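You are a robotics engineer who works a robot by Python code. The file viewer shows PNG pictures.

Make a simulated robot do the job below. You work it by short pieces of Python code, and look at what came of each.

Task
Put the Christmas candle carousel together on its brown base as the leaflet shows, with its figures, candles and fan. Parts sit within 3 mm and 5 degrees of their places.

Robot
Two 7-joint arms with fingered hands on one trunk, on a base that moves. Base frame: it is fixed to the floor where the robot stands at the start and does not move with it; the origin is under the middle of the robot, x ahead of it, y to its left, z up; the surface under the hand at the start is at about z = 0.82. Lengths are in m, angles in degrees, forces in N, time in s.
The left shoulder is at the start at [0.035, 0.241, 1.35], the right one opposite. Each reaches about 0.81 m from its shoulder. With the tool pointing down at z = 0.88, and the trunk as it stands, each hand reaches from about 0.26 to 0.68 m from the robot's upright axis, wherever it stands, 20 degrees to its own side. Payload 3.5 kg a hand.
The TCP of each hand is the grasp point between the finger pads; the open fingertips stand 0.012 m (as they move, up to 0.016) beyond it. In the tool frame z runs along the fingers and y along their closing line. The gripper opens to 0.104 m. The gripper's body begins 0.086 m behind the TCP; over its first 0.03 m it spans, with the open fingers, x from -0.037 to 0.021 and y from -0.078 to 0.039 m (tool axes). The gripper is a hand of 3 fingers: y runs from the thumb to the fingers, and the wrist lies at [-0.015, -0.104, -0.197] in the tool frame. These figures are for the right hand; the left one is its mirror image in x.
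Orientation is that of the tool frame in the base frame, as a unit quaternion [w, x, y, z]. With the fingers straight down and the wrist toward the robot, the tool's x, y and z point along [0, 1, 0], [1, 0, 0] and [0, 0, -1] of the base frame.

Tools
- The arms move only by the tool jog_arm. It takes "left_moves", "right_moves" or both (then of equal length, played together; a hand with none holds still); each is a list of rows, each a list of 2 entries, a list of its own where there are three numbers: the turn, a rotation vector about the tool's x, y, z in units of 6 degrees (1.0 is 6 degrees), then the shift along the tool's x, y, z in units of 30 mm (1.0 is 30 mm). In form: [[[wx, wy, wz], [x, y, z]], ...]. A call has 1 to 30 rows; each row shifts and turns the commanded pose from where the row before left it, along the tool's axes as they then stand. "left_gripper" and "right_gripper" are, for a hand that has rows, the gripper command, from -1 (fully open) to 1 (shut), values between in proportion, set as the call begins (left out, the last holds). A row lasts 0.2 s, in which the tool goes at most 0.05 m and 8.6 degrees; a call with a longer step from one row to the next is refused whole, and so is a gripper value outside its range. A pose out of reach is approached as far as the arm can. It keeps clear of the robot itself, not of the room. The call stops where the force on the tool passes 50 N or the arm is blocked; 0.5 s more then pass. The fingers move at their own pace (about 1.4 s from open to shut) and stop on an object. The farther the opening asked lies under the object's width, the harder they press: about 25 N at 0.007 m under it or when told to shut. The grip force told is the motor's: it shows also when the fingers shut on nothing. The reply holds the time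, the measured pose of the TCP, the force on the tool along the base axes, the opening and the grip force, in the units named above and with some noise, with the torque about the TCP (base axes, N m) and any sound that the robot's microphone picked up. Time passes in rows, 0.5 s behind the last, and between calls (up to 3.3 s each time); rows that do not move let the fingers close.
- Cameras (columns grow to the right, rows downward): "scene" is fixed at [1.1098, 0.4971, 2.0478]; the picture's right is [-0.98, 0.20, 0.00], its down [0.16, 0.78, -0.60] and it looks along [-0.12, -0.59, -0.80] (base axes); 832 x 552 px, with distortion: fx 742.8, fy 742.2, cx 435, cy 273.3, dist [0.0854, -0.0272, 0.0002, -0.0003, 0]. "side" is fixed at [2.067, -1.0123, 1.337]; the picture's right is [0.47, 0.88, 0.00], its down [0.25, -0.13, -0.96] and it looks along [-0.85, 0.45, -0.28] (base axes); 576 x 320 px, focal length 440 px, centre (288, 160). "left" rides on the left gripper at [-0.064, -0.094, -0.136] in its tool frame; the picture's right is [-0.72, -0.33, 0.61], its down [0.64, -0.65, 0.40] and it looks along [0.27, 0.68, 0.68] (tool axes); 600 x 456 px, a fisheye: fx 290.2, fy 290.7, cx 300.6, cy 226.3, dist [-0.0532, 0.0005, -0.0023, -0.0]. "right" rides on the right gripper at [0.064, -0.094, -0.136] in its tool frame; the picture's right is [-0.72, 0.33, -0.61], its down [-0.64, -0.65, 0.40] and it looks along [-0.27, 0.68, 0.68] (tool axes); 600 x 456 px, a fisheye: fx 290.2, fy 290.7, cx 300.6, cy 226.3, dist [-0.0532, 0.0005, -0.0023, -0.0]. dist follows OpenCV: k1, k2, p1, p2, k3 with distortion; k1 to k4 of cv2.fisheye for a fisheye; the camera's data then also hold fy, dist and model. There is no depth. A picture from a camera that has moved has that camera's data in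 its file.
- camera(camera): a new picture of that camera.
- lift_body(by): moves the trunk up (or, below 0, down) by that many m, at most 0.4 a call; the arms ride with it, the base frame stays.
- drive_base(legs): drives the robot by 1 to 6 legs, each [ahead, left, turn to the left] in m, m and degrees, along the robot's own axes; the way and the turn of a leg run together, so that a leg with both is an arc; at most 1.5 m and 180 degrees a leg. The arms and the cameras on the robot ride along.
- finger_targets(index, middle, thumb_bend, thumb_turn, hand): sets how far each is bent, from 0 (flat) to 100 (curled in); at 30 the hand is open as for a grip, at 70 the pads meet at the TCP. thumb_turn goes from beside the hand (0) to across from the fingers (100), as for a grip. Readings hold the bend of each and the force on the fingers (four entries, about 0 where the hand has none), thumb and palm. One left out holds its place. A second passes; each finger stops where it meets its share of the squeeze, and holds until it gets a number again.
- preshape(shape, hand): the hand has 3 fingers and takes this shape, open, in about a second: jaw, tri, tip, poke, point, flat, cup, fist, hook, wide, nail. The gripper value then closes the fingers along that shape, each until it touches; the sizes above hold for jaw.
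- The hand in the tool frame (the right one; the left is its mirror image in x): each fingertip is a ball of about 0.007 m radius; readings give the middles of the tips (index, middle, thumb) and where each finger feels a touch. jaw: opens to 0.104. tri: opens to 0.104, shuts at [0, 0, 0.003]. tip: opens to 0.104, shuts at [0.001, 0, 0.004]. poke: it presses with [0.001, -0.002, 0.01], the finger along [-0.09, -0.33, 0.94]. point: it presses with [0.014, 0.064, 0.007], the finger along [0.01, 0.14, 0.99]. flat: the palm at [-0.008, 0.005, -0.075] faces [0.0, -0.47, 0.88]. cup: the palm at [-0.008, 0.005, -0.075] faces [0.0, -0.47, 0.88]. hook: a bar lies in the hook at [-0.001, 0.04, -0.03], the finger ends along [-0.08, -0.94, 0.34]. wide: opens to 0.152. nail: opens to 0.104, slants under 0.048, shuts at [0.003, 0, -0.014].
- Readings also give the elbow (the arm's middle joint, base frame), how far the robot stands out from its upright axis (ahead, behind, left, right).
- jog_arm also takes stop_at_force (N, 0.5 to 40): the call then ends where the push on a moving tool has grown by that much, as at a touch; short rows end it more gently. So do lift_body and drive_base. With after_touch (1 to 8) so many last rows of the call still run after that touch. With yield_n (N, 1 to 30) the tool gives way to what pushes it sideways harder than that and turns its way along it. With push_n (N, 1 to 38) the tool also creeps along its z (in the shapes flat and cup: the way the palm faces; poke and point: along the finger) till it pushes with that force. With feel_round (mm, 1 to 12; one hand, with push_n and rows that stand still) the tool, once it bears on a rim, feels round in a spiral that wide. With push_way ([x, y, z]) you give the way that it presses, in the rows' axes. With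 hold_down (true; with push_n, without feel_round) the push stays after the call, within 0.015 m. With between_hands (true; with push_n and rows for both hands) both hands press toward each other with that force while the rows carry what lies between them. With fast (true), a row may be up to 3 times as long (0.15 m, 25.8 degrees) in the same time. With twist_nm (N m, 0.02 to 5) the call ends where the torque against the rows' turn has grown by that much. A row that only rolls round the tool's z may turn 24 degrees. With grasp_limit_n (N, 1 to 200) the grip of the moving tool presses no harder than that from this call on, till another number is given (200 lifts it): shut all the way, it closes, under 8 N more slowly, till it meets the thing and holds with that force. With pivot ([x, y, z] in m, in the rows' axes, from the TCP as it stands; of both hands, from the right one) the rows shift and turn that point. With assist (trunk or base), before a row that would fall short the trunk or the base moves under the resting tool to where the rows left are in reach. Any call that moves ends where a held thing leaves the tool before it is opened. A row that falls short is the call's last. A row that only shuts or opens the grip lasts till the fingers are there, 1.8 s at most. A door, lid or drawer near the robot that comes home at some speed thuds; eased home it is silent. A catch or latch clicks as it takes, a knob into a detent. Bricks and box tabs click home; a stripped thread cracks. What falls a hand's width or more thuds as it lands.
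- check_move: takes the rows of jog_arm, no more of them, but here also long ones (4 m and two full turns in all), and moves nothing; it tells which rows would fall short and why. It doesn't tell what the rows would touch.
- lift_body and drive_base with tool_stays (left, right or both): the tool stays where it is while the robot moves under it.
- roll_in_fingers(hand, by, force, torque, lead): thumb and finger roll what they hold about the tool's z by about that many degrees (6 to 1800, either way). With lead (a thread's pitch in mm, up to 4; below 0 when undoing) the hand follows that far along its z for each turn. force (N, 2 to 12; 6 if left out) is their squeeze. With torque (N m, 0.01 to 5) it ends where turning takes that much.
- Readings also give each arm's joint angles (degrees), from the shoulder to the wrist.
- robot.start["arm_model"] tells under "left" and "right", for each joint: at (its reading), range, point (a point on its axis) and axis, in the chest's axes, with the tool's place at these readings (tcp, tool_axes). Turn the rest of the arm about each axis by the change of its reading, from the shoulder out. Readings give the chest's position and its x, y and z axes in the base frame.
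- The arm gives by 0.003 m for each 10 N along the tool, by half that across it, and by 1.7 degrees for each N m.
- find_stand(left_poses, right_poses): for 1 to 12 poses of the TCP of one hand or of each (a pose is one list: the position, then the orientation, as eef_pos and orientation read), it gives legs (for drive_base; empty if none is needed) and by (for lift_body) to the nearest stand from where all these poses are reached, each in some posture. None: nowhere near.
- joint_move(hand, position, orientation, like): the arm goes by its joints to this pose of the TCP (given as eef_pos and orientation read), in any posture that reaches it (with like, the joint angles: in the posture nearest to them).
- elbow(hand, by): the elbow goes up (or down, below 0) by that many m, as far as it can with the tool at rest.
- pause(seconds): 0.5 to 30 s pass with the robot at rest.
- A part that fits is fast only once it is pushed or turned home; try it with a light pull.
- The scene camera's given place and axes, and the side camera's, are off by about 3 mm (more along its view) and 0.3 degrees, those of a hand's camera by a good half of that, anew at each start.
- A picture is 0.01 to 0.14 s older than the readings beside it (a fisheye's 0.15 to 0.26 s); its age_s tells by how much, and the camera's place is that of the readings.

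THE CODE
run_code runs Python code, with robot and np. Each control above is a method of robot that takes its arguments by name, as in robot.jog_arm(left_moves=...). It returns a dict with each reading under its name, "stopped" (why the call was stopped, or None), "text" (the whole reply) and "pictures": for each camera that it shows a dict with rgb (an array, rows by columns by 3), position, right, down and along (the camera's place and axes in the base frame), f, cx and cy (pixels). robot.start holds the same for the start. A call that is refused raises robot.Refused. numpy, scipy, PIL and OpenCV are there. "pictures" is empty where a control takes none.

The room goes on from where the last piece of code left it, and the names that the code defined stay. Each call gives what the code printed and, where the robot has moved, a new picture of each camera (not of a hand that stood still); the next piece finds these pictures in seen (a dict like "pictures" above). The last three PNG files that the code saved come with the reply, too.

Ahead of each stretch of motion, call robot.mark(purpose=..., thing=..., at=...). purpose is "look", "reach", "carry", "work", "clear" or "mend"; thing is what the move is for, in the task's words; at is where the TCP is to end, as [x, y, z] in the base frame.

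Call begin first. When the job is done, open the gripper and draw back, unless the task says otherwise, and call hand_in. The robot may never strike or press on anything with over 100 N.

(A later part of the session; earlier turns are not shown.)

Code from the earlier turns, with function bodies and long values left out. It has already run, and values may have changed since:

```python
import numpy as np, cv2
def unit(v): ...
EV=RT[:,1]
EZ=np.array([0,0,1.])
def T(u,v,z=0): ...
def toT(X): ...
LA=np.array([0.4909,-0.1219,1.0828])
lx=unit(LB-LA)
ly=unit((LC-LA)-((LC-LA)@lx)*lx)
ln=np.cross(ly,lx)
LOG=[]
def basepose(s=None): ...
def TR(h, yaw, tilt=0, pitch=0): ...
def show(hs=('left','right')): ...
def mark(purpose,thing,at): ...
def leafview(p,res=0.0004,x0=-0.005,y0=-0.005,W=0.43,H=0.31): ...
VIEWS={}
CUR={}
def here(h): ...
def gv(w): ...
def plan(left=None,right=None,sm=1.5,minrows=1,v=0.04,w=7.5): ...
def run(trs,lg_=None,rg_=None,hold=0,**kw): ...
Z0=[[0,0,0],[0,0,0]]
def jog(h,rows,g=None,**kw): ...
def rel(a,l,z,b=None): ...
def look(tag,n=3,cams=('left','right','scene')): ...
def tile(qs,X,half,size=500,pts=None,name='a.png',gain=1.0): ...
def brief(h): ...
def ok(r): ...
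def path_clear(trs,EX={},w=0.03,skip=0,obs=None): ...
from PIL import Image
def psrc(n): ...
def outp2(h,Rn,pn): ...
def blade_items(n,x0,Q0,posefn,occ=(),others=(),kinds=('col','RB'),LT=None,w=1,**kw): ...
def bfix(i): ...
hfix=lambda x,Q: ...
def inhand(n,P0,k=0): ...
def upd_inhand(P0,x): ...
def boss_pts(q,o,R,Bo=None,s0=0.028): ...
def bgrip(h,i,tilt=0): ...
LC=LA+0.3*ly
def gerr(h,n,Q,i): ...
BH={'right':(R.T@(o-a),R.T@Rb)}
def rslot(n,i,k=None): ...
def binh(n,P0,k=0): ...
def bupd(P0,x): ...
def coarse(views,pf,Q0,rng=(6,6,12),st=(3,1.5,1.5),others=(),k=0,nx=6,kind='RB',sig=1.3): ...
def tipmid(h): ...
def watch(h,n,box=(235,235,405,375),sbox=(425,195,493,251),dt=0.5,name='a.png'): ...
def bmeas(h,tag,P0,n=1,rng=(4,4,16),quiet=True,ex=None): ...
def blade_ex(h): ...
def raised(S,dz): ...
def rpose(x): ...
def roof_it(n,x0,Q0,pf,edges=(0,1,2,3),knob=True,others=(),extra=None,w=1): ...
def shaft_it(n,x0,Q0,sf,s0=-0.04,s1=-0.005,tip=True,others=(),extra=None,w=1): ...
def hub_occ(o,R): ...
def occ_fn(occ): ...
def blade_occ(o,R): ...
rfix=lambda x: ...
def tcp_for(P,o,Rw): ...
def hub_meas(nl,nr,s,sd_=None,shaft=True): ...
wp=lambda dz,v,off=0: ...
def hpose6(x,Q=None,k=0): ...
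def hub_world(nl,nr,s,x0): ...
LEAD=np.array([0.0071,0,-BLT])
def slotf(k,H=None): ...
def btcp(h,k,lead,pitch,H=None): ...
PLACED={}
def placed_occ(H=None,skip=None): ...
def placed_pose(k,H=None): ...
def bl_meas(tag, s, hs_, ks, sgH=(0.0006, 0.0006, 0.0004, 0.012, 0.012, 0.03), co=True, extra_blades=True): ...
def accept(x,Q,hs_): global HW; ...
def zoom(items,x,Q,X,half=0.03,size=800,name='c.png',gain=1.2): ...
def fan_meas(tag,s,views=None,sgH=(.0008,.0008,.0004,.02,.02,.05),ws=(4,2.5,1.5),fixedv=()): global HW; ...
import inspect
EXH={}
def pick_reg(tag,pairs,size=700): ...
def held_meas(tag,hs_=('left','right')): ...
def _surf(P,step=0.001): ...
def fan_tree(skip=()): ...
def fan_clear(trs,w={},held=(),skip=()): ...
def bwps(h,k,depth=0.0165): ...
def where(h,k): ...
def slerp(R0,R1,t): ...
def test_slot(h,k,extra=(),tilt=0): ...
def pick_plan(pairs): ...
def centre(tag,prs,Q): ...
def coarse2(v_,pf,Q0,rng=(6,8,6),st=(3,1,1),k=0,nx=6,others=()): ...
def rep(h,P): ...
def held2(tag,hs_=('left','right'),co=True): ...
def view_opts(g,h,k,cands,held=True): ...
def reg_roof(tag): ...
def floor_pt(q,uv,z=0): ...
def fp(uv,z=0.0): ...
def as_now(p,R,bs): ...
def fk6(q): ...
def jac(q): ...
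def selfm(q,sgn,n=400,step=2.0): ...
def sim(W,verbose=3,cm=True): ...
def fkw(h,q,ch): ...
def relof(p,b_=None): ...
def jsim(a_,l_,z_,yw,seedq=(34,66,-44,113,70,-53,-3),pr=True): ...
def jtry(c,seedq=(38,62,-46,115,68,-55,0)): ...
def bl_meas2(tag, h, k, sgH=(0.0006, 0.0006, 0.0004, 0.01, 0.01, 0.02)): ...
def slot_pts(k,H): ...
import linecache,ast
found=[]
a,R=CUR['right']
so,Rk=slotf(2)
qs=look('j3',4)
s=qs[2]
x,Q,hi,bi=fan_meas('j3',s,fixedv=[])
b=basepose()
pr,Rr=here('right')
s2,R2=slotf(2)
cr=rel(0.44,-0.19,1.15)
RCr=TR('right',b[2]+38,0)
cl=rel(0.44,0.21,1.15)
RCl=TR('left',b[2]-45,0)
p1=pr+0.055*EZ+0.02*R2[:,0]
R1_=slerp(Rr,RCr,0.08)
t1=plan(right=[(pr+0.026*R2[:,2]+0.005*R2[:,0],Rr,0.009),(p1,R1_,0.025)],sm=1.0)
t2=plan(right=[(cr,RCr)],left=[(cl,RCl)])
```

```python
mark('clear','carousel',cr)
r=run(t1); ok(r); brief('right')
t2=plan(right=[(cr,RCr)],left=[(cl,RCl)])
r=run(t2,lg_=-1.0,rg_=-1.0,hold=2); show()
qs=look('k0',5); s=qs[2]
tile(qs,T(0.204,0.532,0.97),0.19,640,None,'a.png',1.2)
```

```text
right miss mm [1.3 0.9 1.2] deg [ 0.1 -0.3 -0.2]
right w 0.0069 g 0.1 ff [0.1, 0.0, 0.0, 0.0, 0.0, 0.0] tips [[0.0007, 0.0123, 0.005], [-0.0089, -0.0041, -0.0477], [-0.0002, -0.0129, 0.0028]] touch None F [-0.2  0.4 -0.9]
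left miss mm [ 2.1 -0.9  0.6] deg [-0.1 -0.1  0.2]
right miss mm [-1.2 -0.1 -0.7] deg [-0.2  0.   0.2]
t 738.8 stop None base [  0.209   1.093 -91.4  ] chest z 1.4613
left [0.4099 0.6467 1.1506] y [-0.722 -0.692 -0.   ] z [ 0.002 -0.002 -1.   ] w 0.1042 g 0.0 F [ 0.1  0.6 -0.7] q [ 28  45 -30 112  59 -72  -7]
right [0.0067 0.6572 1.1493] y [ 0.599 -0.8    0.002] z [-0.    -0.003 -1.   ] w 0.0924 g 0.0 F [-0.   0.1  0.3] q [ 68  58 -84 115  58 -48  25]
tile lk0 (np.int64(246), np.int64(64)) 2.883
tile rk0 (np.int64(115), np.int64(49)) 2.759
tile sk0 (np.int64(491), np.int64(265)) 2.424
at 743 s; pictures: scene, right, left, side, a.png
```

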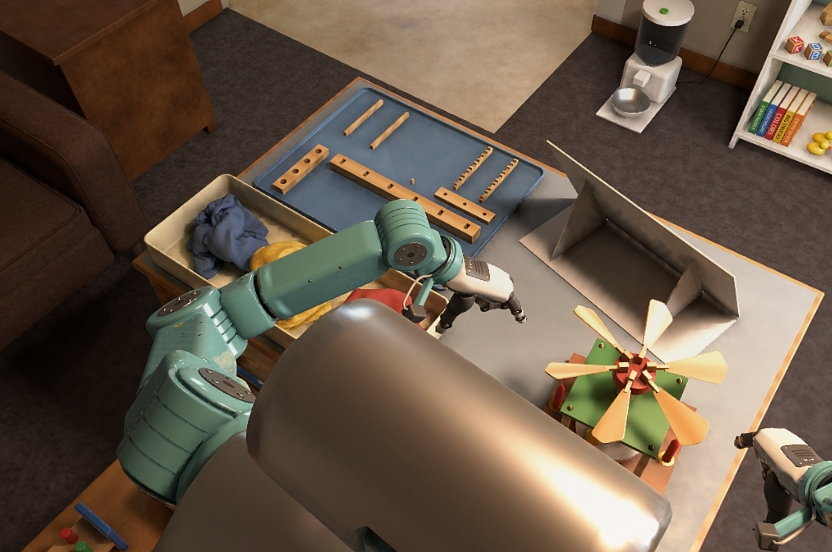

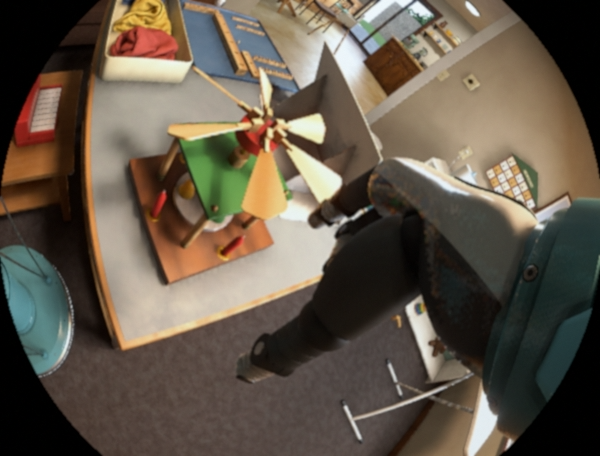

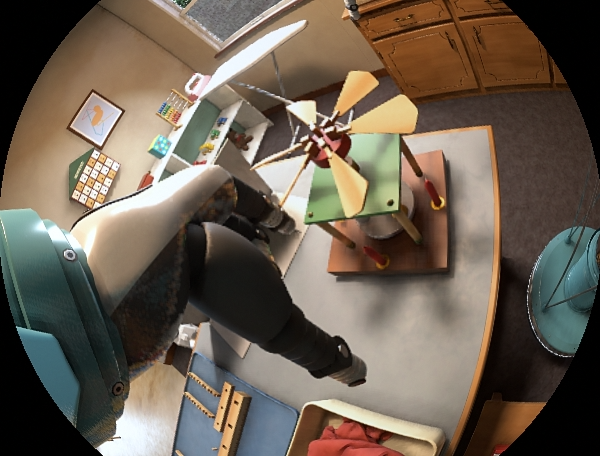

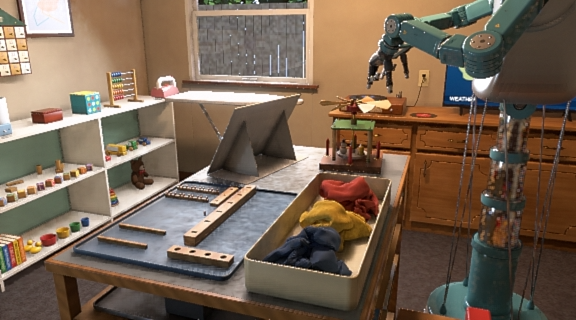

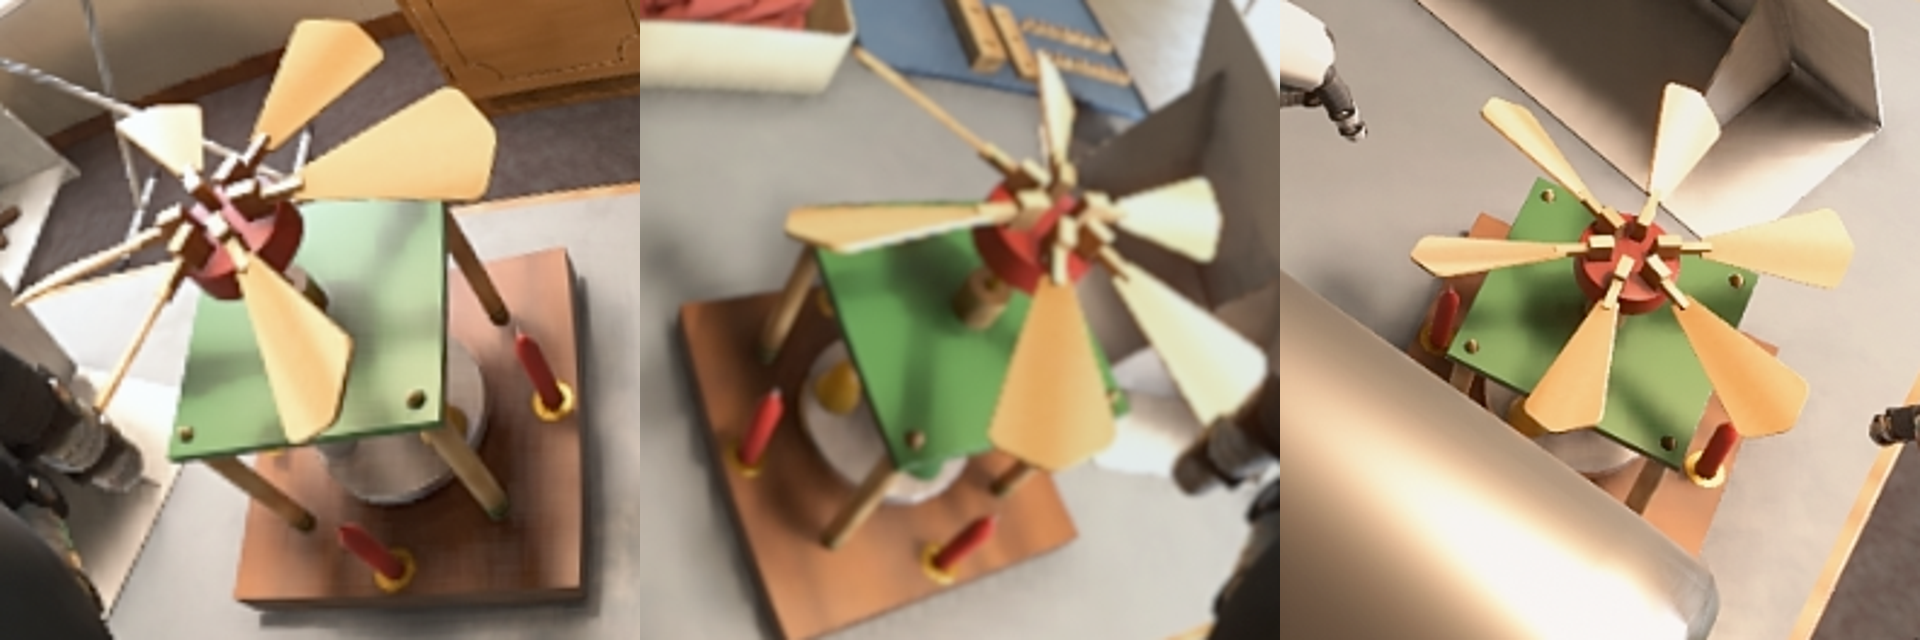

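```python
for k in PLACED: PLACED[k]=np.array([0.001,0,0.0015,0.0,0.045,0])
x,Q,hi,bi=fan_meas('k0',s,fixedv=[s]); 
x,Q,hi,bi=fan_meas('k0',s,fixedv=[s],ws=(2.5,1.5)); zoom(hi+bi,x,Q,hpose6(x)[0]+0.005*EZ,0.15,gain=1.2)
for k in sorted(PLACED):
    o,Rb=placed_pose(k); tip=toT(o+Rb@np.array([0.116,0,-0.009])); print(k,'abs pitch %.1f roll %.1f'%(np.degrees(np.arcsin(-Rb[2,0])),np.degrees(np.arcsin(Rb[2,1]))),'tip z %.4f'%tip[2],'top z %.4f'%o[2])
sd=robot.camera(camera='side')['pictures']['side']; Image.fromarray(sd['rgb']).crop((305,80,405,180)).resize((800,800),Image.BICUBIC).save('b.png')
```

```text
hub [0.2036 0.5324 1.0582] [ 0.8  0.3 36.6]
 slot 5 xyz mm [1.3 0.1 1.5] rpy [ 1.9  2.7 -1. ]
 slot 4 xyz mm [ 0.8 -0.   2.2] rpy [ 1.   2.  -0.3]
 slot 1 xyz mm [1.1 0.2 1. ] rpy [0.3 3.1 0.1]
 slot 0 xyz mm [ 1.2 -0.1  1.2] rpy [1.6 1.1 0.3]
 slot 3 xyz mm [ 0.8 -0.1  1.8] rpy [-0.   2.2 -0.1]
 slot 2 xyz mm [1.4 0.  1.5] rpy [-0.7  2.8  0.2]
hub [0.2035 0.5323 1.0582] [ 0.7  0.3 36.6]
 slot 5 xyz mm [1.4 0.1 1.3] rpy [ 2.1  2.6 -1. ]
 slot 4 xyz mm [ 0.8 -0.   2.1] rpy [ 0.9  2.1 -0.2]
 slot 1 xyz mm [1.3 0.3 0.9] rpy [0.  2.8 0. ]
 slot 0 xyz mm [ 1.1 -0.2  1.1] rpy [1.3 1.4 0.3]
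 slot 3 xyz mm [ 0.7 -0.   1.7] rpy [-0.2  2.2 -0.1]
 slot 2 xyz mm [1.3 0.  1.5] rpy [-1.2  2.7  0.2]
tile lk0 (np.int64(220), np.int64(37)) 3.922
tile rk0 (np.int64(157), np.int64(20)) 3.738
0 abs pitch 1.2 roll 2.1 tip z 1.0640 top z 1.0753
1 abs pitch 2.0 roll 0.2 tip z 1.0622 top z 1.0753
2 abs pitch 2.2 roll -1.7 tip z 1.0625 top z 1.0758
3 abs pitch 2.4 roll -1.0 tip z 1.0620 top z 1.0758
4 abs pitch 2.8 roll 0.7 tip z 1.0612 top z 1.0760
5 abs pitch 3.2 roll 2.6 tip z 1.0598 top z 1.0753
at 745 s; pictures: c.png, b.png
```

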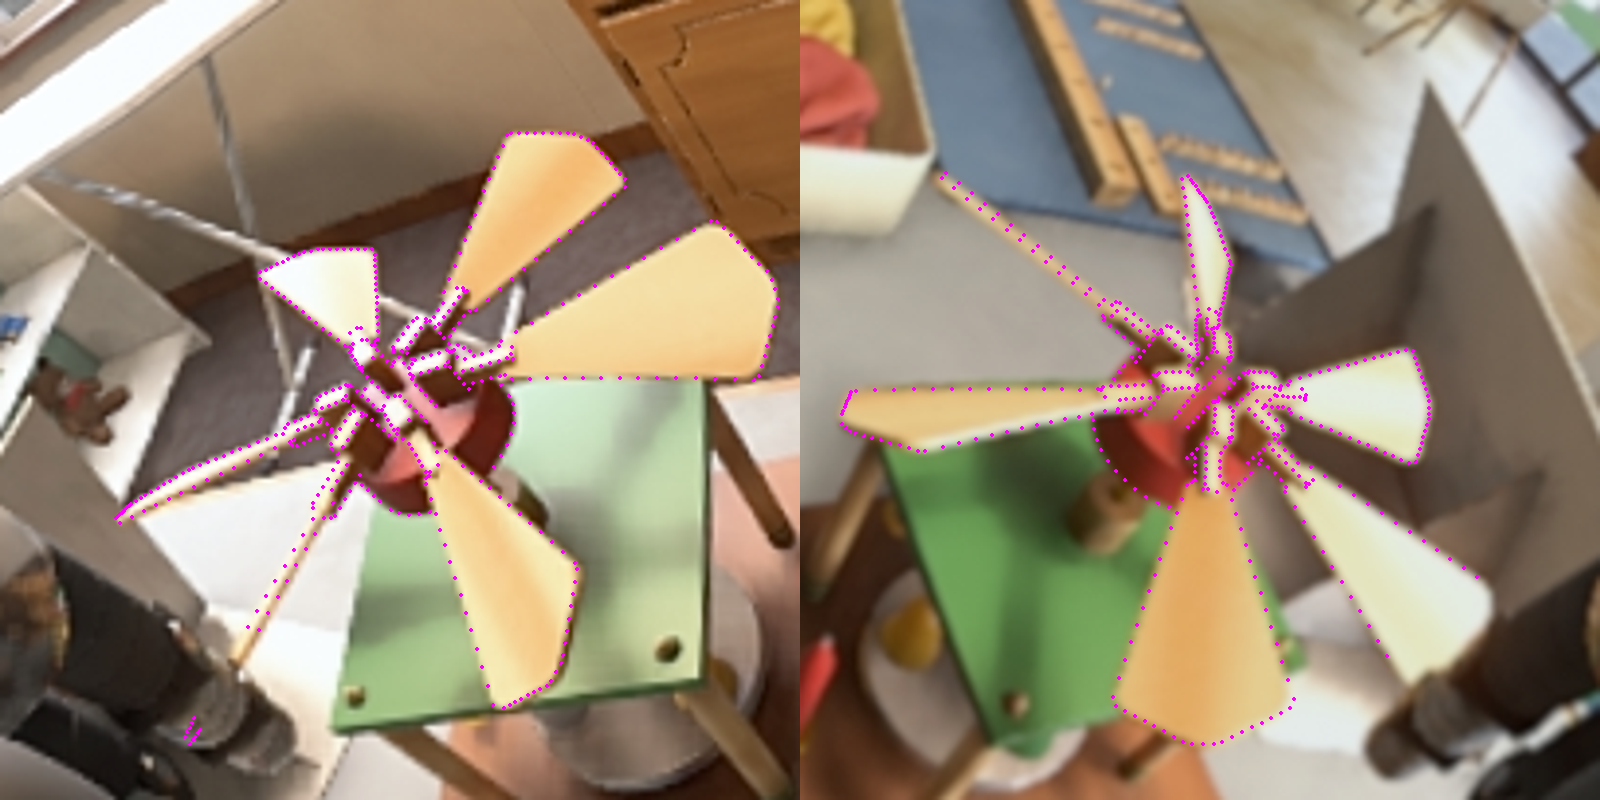

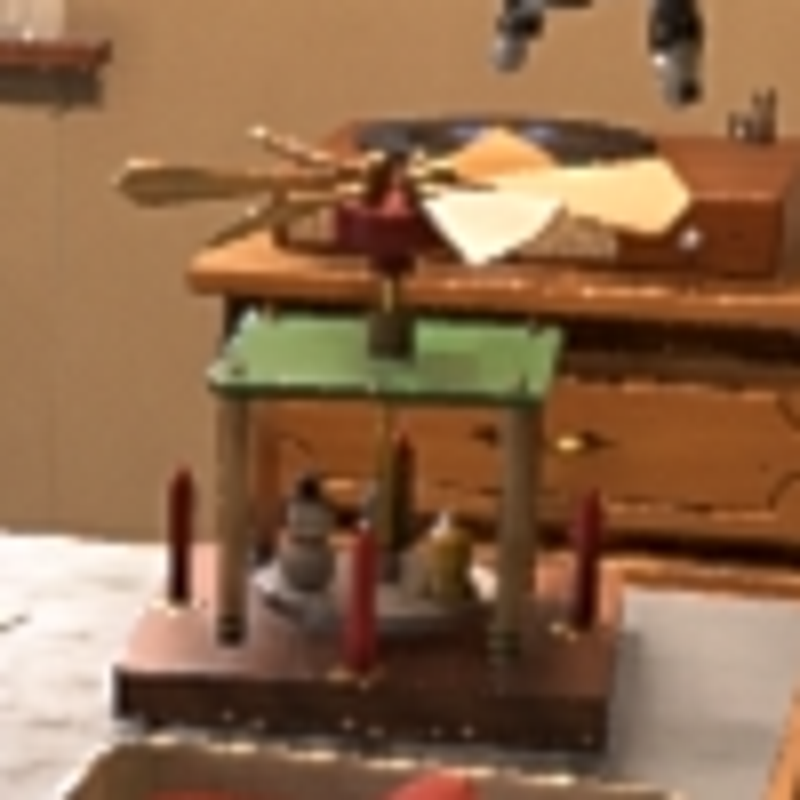

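```python
A=robot.start['pictures']['scene']['rgb']; B=robot.camera(camera='scene')['pictures']['scene']['rgb']
box=(130,60,832,480)
Image.fromarray(np.vstack([np.array(Image.fromarray(im).crop(box).resize((1404,840),Image.BICUBIC)) for im in(A,B)])).save('a.png')
A2=robot.start['pictures']['side']['rgb']; B2=robot.camera(camera='side')['pictures']['side']['rgb']
Image.fromarray(np.vstack([np.array(Image.fromarray(im).crop((0,60,480,320)).resize((1200,650),Image.BICUBIC)) for im in(A2,B2)])).save('b.png')
print([ (l['clock'],l[k]) for l in LOG for k in l if 'sound' in k and l[k]])
```

```text
[]
at 748 s; pictures: a.png, b.png
```

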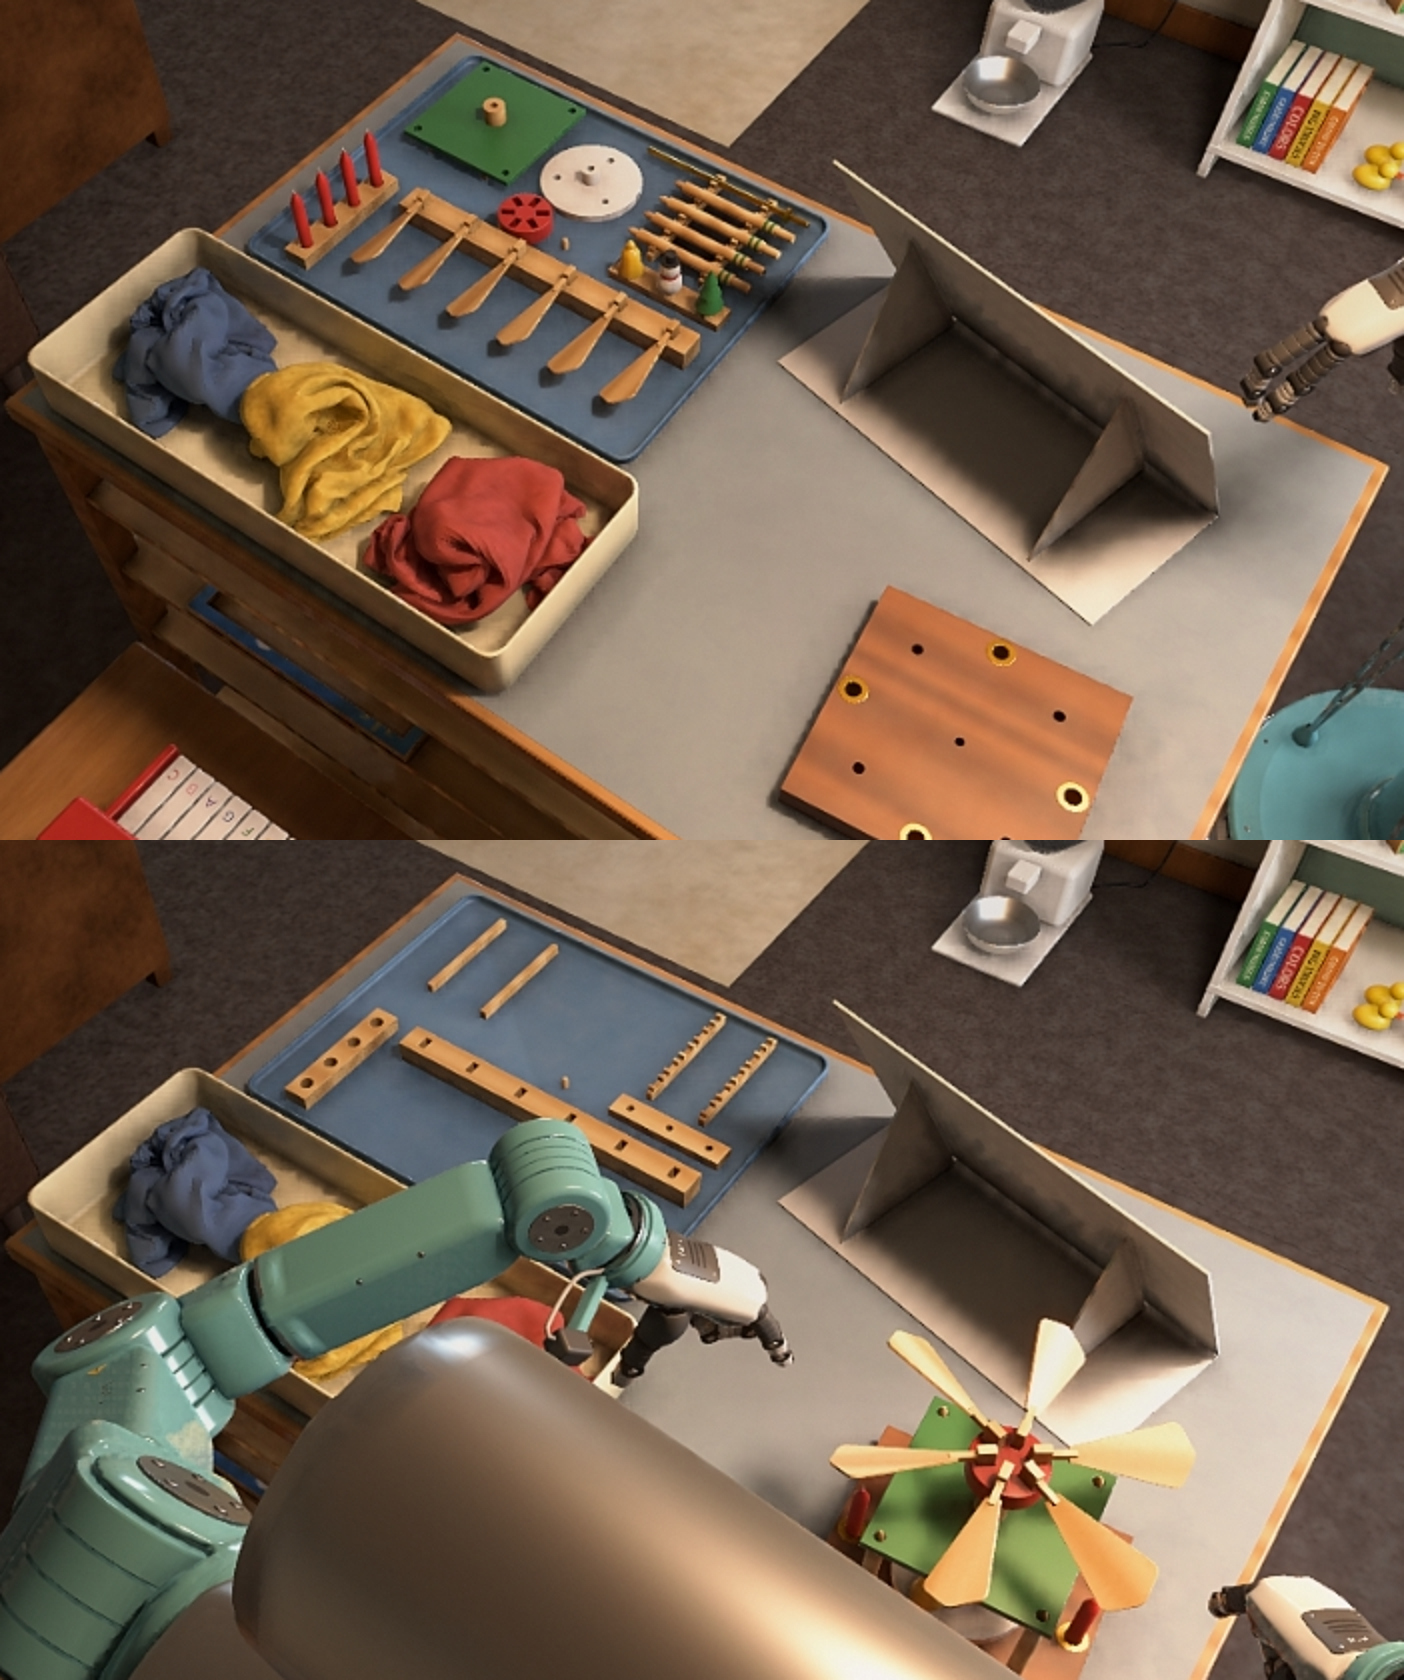

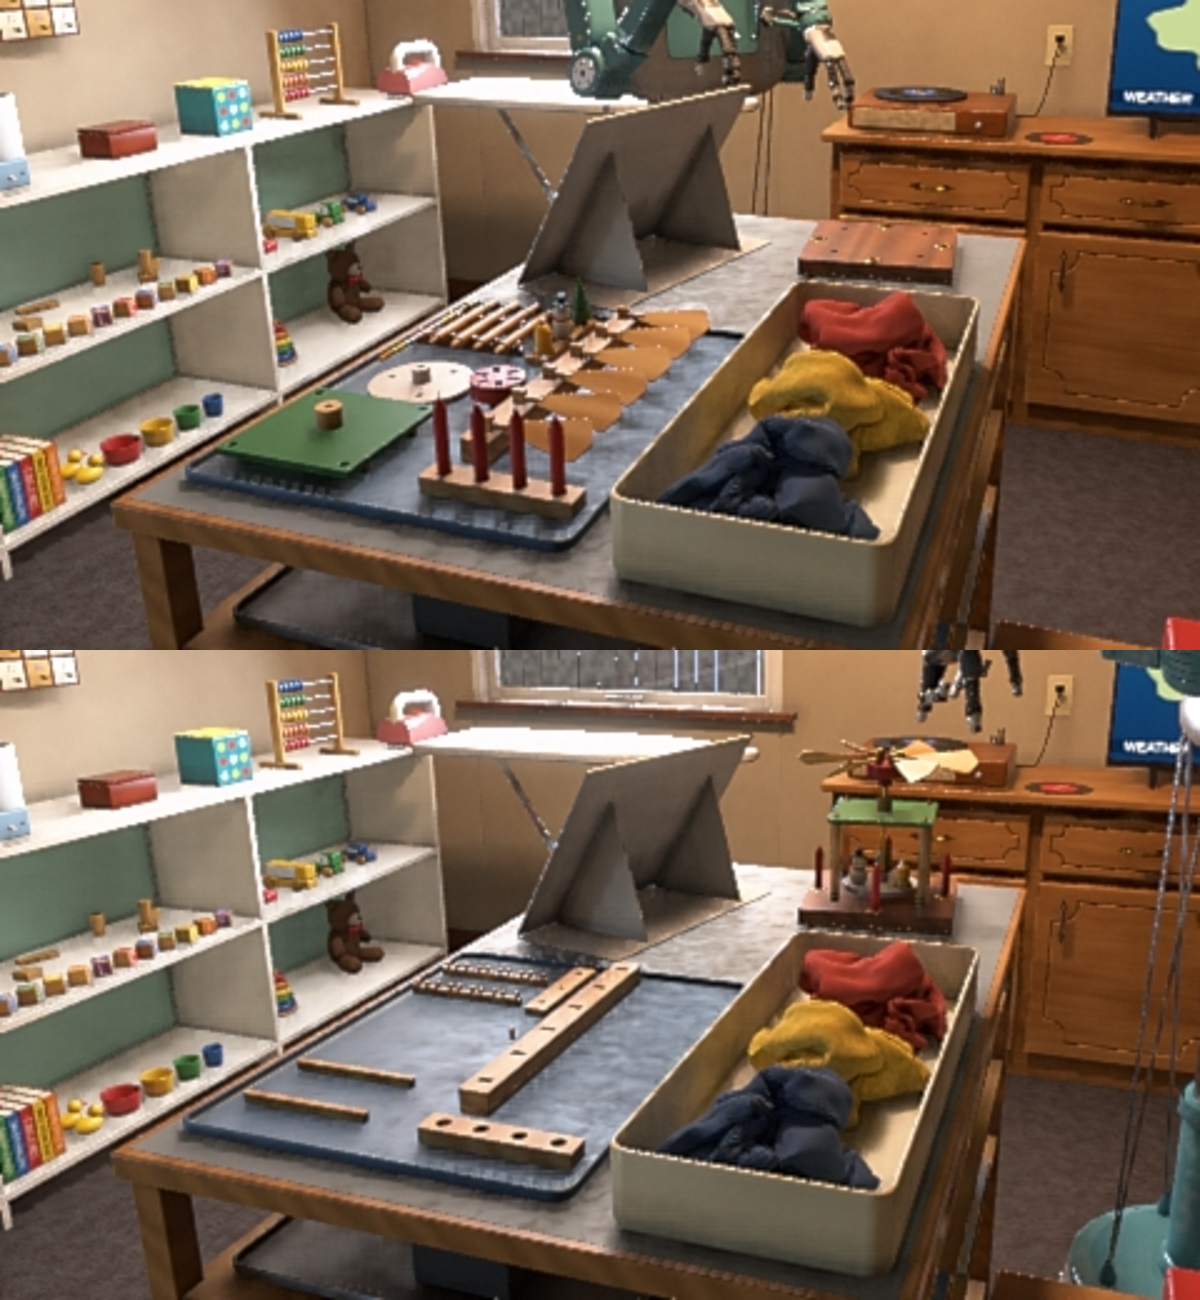

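```python
import os,glob
fs=sorted(glob.glob('/workdir/runs/start0/*.png'),key=os.path.getmtime); print(len(fs),[os.path.basename(f) for f in fs if not any(ch.isdigit() for ch in os.path.basename(f)[:3])][:60])
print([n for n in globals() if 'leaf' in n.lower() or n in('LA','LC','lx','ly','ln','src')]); print(list(VIEWS)[:25])
```

```text
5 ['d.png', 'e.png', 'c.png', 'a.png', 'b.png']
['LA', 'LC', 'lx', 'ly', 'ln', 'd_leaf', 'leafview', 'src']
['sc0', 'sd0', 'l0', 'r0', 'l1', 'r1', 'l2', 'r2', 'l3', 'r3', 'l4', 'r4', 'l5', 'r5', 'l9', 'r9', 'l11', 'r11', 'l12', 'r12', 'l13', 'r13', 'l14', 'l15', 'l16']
at 748 s; pictures: none, as the robot has not moved
```

```python
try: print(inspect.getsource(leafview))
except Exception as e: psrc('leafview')
print(LA,LC,lx,ly,ln)
ctr=T(0.34,0.19,0.96); sc_=[]
for n,v in VIEWS.items():
    if v.get('cam') in('left','right'):
        p=v['p']; d=ctr-np.array(p['position']); nn=np.array(ln)*np.sign(np.array(ln)@(-EV)); c=unit(-d)@nn; ax=unit(d)@np.array(p['along'])
        if c>0.5 and ax>0.6: sc_.append((round(float(np.linalg.norm(d)),3),round(float(c),2),round(float(ax),2),n))
print(sorted(sc_)[:12])
```

```text
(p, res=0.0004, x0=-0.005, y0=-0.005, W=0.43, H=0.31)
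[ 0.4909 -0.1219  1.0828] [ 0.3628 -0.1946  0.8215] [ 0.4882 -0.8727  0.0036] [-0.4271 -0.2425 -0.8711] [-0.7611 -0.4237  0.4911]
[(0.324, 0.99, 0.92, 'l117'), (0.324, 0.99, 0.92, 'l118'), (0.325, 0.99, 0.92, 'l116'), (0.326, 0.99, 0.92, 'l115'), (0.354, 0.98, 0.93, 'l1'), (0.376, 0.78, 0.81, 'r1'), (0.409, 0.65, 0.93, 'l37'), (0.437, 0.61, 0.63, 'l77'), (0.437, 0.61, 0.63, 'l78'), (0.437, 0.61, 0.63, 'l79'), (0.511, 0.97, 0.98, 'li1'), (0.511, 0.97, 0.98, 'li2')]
at 748 s; pictures: none, as the robot has not moved
```

```python
ims=[np.array(leafview(VIEWS[n]['p'])) for n in('l1','l117')]
Image.fromarray(np.vstack(ims).astype(np.uint8)).save('a.png')
```

```text
at 748 s; pictures: a.png
```

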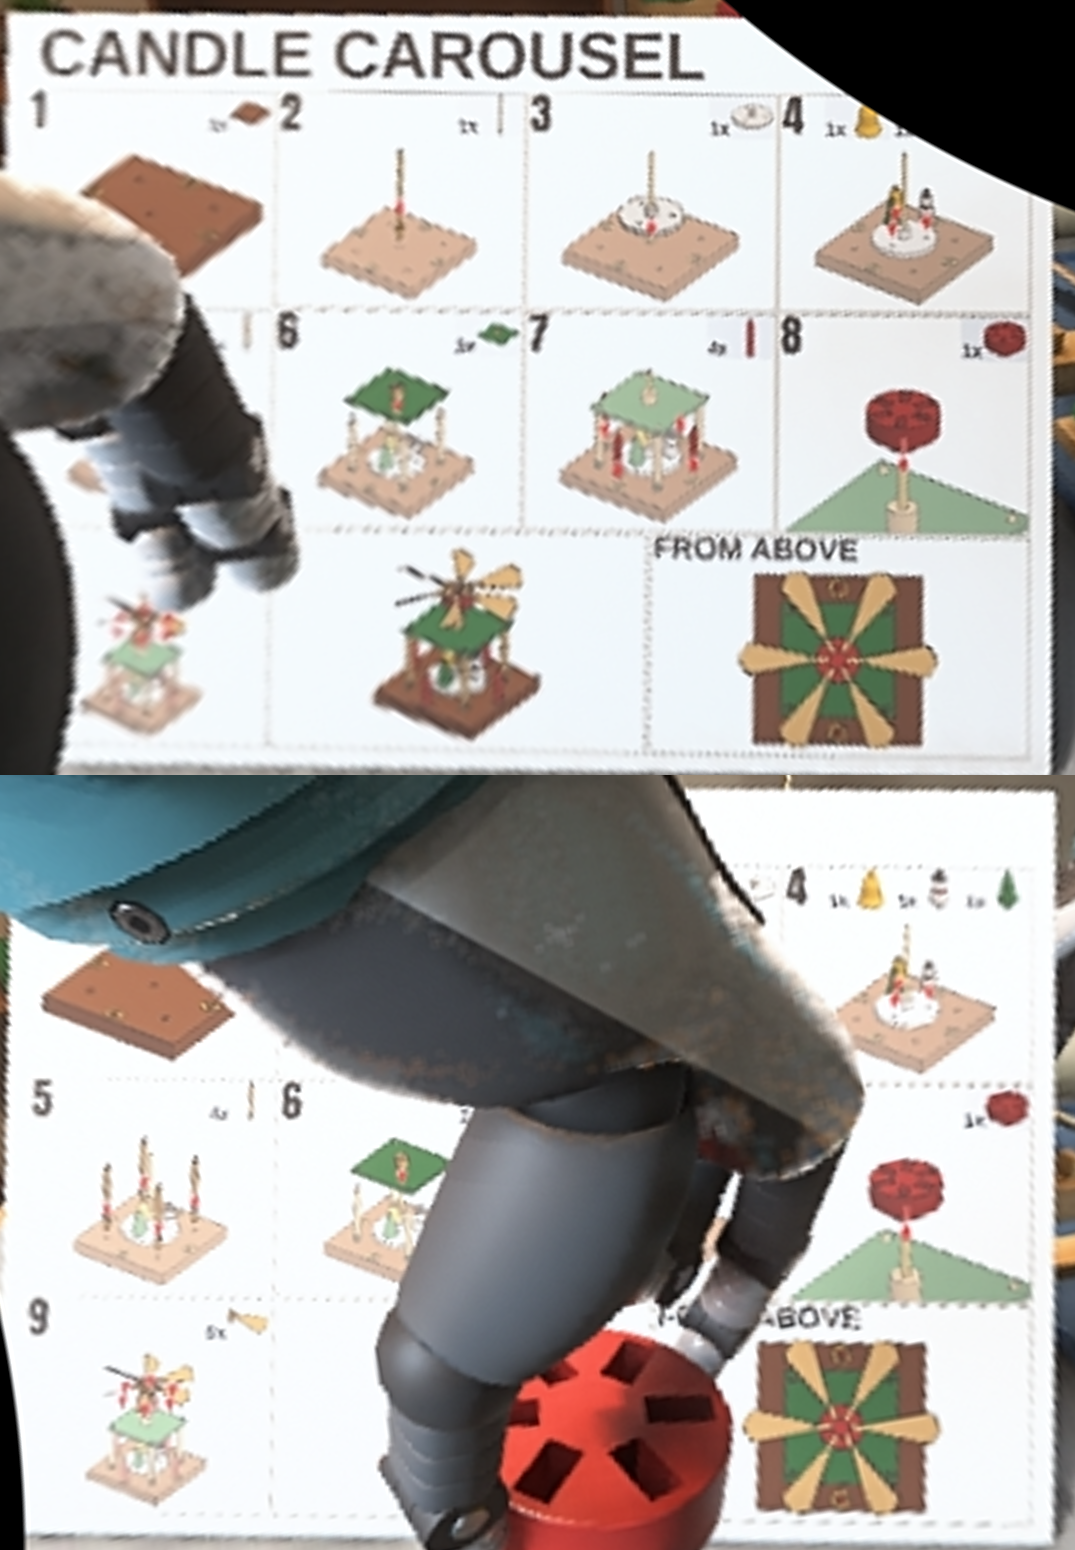

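Request:
hand_in()

```text
Handed in.
```

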